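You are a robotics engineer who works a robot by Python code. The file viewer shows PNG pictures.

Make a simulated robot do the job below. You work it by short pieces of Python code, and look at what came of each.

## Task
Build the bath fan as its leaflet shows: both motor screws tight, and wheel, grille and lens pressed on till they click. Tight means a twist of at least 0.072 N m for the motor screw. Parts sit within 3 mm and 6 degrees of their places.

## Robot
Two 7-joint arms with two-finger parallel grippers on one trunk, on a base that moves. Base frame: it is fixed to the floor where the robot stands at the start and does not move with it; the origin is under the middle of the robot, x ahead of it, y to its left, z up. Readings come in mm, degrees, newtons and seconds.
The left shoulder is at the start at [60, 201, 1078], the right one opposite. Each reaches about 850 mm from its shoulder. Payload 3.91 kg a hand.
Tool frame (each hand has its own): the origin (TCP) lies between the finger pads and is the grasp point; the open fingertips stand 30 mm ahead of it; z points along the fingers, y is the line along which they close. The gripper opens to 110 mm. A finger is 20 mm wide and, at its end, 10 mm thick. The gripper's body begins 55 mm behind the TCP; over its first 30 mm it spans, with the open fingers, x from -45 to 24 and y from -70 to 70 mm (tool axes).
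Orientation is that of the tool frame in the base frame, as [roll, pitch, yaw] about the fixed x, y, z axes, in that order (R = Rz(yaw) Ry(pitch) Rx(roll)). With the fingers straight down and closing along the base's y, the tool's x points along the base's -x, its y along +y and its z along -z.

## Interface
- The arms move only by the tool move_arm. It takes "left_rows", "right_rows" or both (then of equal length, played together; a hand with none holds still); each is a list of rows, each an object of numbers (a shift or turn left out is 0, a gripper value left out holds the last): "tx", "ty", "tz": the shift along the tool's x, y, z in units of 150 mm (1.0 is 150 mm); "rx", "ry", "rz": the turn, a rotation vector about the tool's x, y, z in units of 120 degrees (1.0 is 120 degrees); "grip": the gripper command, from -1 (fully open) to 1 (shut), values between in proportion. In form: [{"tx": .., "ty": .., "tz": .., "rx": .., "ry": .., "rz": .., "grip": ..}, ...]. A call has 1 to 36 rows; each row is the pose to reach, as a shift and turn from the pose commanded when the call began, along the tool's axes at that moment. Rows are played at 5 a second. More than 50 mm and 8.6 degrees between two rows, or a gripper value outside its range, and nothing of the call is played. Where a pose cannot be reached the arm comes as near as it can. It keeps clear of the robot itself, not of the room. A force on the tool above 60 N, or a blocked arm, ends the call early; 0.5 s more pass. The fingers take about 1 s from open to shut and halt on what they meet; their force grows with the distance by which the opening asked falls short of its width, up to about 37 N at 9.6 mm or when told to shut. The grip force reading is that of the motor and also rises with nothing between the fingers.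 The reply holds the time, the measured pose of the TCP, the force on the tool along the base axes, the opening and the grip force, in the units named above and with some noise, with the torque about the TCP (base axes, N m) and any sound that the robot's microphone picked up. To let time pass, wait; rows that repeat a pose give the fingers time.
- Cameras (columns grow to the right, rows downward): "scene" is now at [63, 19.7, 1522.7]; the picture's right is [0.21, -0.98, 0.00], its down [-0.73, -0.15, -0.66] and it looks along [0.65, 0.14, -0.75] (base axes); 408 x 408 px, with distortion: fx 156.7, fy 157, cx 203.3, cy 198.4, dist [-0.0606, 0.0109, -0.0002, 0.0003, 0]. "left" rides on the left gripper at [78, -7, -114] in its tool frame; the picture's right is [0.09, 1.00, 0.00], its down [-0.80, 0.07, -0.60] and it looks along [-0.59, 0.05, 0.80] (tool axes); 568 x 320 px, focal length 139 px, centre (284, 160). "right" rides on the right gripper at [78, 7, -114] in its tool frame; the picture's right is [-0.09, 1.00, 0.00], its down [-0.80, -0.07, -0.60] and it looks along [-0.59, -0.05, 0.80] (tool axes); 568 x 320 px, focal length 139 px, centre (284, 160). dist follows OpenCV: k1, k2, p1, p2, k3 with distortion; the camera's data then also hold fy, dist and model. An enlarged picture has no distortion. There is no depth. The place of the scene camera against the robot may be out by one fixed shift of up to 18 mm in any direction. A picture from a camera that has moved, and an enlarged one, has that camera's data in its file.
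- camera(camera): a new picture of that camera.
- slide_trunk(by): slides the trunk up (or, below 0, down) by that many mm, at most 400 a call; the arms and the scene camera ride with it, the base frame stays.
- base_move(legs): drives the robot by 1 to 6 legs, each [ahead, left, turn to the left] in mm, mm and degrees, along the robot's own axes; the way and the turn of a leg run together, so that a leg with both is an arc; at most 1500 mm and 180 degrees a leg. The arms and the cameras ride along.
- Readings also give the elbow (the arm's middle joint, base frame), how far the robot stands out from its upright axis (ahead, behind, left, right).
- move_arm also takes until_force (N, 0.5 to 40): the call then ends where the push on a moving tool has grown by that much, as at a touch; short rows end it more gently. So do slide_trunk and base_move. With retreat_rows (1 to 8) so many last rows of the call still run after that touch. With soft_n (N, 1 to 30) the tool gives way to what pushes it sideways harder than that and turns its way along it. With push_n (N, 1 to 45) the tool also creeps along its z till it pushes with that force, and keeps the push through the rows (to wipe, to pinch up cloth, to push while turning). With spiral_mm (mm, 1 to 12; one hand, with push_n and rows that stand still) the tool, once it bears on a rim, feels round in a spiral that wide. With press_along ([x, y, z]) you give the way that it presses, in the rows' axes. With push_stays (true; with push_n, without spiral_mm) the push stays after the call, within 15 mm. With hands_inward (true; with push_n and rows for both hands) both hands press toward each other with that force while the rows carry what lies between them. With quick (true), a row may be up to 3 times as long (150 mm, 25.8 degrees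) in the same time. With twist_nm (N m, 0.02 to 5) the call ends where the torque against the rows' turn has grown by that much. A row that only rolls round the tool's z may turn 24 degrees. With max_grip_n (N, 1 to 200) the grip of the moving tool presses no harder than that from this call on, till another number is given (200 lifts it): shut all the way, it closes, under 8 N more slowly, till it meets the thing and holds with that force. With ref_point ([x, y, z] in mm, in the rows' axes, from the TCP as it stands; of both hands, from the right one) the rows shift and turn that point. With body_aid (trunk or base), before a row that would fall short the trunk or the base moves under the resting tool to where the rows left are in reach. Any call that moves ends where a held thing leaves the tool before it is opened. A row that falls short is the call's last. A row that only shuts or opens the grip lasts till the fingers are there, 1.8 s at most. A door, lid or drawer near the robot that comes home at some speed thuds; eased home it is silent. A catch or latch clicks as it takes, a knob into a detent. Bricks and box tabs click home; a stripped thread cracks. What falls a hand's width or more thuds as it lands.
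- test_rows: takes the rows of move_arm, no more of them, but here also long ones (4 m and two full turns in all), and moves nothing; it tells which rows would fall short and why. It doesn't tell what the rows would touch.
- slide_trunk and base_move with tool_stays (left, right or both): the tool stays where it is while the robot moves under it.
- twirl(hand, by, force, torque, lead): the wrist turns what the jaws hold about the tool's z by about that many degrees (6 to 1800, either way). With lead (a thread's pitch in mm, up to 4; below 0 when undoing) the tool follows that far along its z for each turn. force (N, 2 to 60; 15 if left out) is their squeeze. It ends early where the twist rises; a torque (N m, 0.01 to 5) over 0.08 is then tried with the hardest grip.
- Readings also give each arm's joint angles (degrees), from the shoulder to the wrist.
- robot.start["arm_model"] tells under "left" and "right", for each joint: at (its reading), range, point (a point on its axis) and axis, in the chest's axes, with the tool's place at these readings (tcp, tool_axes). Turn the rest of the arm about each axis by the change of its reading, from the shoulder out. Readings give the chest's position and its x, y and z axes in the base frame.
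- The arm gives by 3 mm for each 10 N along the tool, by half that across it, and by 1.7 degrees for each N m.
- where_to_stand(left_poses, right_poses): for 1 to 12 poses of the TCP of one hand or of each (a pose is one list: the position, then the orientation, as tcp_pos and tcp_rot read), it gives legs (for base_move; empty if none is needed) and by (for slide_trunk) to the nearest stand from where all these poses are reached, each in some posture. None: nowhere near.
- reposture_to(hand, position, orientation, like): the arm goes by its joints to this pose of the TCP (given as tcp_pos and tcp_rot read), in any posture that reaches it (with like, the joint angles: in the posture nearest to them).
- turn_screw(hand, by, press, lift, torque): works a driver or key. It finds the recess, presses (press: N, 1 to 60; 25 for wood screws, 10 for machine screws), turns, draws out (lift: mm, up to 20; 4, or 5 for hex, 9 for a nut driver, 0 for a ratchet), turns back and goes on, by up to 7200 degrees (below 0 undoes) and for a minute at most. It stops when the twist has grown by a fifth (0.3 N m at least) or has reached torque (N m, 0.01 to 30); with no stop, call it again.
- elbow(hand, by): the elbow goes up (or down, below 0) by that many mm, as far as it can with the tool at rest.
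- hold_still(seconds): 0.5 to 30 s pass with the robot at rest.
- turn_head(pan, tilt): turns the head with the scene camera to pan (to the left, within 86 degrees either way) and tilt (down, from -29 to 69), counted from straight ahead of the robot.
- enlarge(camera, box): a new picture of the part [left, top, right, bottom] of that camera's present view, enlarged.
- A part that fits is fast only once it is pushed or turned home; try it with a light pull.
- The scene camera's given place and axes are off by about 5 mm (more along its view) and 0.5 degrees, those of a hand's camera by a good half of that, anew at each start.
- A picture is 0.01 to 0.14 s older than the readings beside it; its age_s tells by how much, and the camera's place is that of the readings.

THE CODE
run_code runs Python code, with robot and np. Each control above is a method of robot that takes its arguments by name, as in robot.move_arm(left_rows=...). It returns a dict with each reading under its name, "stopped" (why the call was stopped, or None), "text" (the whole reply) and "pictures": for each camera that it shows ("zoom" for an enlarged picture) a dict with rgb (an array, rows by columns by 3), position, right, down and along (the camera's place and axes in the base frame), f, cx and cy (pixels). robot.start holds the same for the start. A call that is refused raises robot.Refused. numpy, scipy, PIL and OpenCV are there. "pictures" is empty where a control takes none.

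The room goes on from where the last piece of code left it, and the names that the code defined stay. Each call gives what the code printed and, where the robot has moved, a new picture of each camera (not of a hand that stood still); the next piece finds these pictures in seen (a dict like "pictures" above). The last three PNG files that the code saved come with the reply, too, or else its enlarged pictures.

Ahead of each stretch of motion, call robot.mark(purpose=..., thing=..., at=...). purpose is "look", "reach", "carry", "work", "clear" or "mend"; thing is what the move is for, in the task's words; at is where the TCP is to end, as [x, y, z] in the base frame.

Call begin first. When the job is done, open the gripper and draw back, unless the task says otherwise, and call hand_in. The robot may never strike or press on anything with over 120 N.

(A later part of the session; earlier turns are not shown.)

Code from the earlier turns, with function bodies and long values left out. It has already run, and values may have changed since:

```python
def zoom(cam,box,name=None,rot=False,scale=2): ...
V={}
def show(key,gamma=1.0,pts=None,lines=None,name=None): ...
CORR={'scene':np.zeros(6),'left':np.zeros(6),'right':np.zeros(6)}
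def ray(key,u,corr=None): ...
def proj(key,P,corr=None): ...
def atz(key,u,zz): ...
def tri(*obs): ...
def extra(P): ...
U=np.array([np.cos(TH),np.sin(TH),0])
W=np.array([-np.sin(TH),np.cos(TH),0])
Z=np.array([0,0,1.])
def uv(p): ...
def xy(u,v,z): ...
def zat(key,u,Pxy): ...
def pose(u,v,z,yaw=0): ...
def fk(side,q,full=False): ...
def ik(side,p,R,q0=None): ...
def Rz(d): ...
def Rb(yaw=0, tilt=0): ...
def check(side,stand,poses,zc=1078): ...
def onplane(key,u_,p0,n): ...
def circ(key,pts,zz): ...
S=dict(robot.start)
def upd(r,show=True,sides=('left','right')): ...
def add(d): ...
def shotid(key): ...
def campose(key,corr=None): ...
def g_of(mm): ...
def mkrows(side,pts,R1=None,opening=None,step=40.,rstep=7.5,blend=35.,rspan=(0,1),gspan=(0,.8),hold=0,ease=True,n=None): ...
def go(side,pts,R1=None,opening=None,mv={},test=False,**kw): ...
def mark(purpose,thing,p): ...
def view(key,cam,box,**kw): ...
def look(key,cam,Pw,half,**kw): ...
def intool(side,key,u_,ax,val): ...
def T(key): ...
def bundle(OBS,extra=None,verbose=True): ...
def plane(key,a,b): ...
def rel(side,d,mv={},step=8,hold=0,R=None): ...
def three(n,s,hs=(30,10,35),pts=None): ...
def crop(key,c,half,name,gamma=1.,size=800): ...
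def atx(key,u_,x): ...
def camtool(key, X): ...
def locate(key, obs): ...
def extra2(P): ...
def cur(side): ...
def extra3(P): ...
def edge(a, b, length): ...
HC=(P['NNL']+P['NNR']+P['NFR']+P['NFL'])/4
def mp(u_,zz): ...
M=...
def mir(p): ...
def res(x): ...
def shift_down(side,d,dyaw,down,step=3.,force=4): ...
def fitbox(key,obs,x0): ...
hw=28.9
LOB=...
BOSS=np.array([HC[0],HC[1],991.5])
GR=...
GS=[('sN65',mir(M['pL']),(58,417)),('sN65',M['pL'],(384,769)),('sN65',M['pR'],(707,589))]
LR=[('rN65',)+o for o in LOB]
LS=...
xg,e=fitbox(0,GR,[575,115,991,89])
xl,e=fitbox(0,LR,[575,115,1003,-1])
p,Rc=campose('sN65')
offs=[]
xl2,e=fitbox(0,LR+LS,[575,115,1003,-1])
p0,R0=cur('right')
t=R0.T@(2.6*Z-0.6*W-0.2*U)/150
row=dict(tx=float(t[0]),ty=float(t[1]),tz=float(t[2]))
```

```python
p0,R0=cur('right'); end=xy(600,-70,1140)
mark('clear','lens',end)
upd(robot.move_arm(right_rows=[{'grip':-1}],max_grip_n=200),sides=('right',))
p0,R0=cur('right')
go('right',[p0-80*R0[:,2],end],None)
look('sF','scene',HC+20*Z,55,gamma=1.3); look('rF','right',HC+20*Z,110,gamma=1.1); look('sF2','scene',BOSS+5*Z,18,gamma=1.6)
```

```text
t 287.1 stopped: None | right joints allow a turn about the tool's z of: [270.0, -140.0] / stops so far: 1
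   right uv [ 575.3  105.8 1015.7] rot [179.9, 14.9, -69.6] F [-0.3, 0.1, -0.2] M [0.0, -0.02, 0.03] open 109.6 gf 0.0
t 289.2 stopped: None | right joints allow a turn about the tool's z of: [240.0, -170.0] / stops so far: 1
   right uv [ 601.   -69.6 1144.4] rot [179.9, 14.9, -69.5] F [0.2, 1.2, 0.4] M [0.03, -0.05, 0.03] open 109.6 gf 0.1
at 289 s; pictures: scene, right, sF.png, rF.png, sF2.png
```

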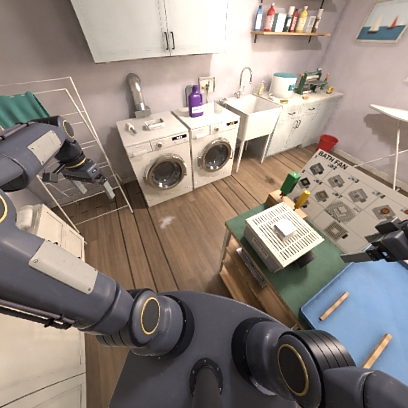

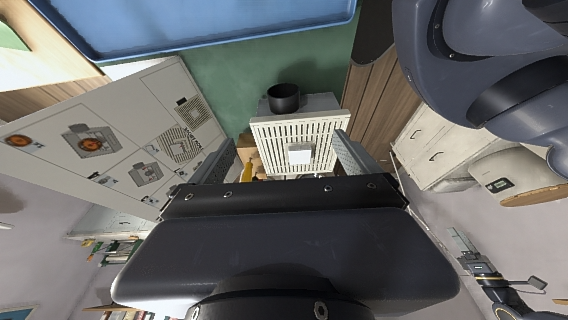

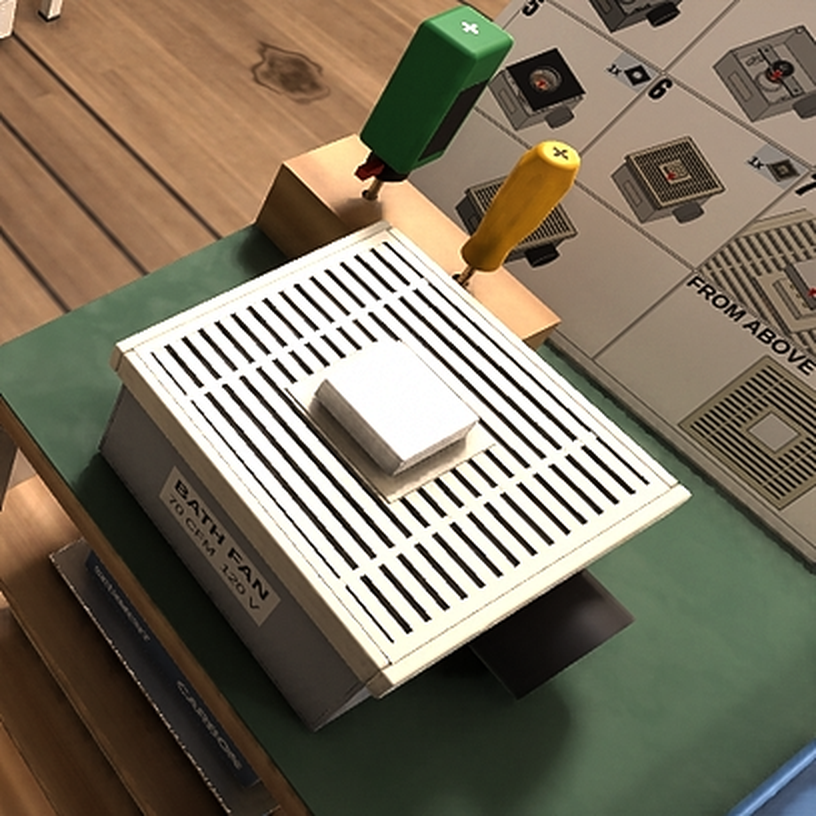

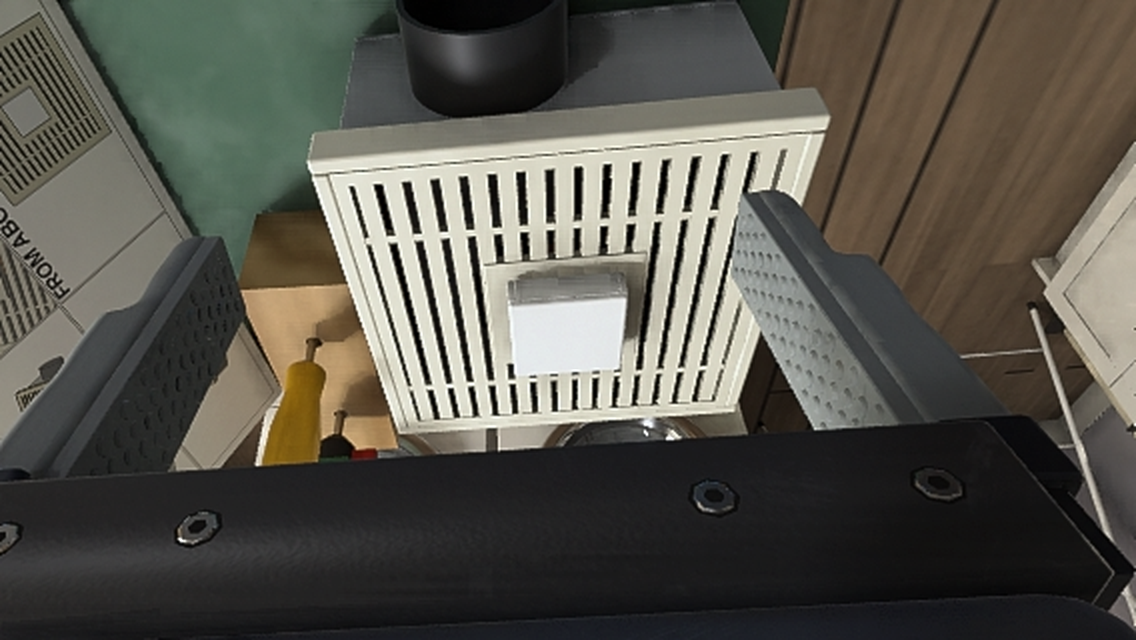

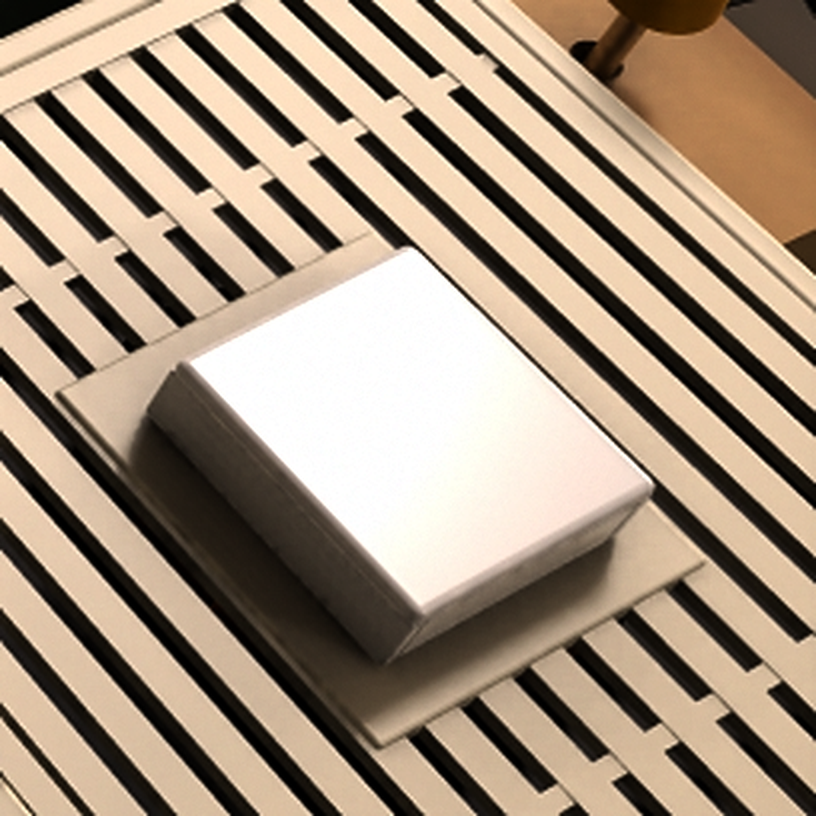

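Request:
hand_in()

```text
Handed in.
```

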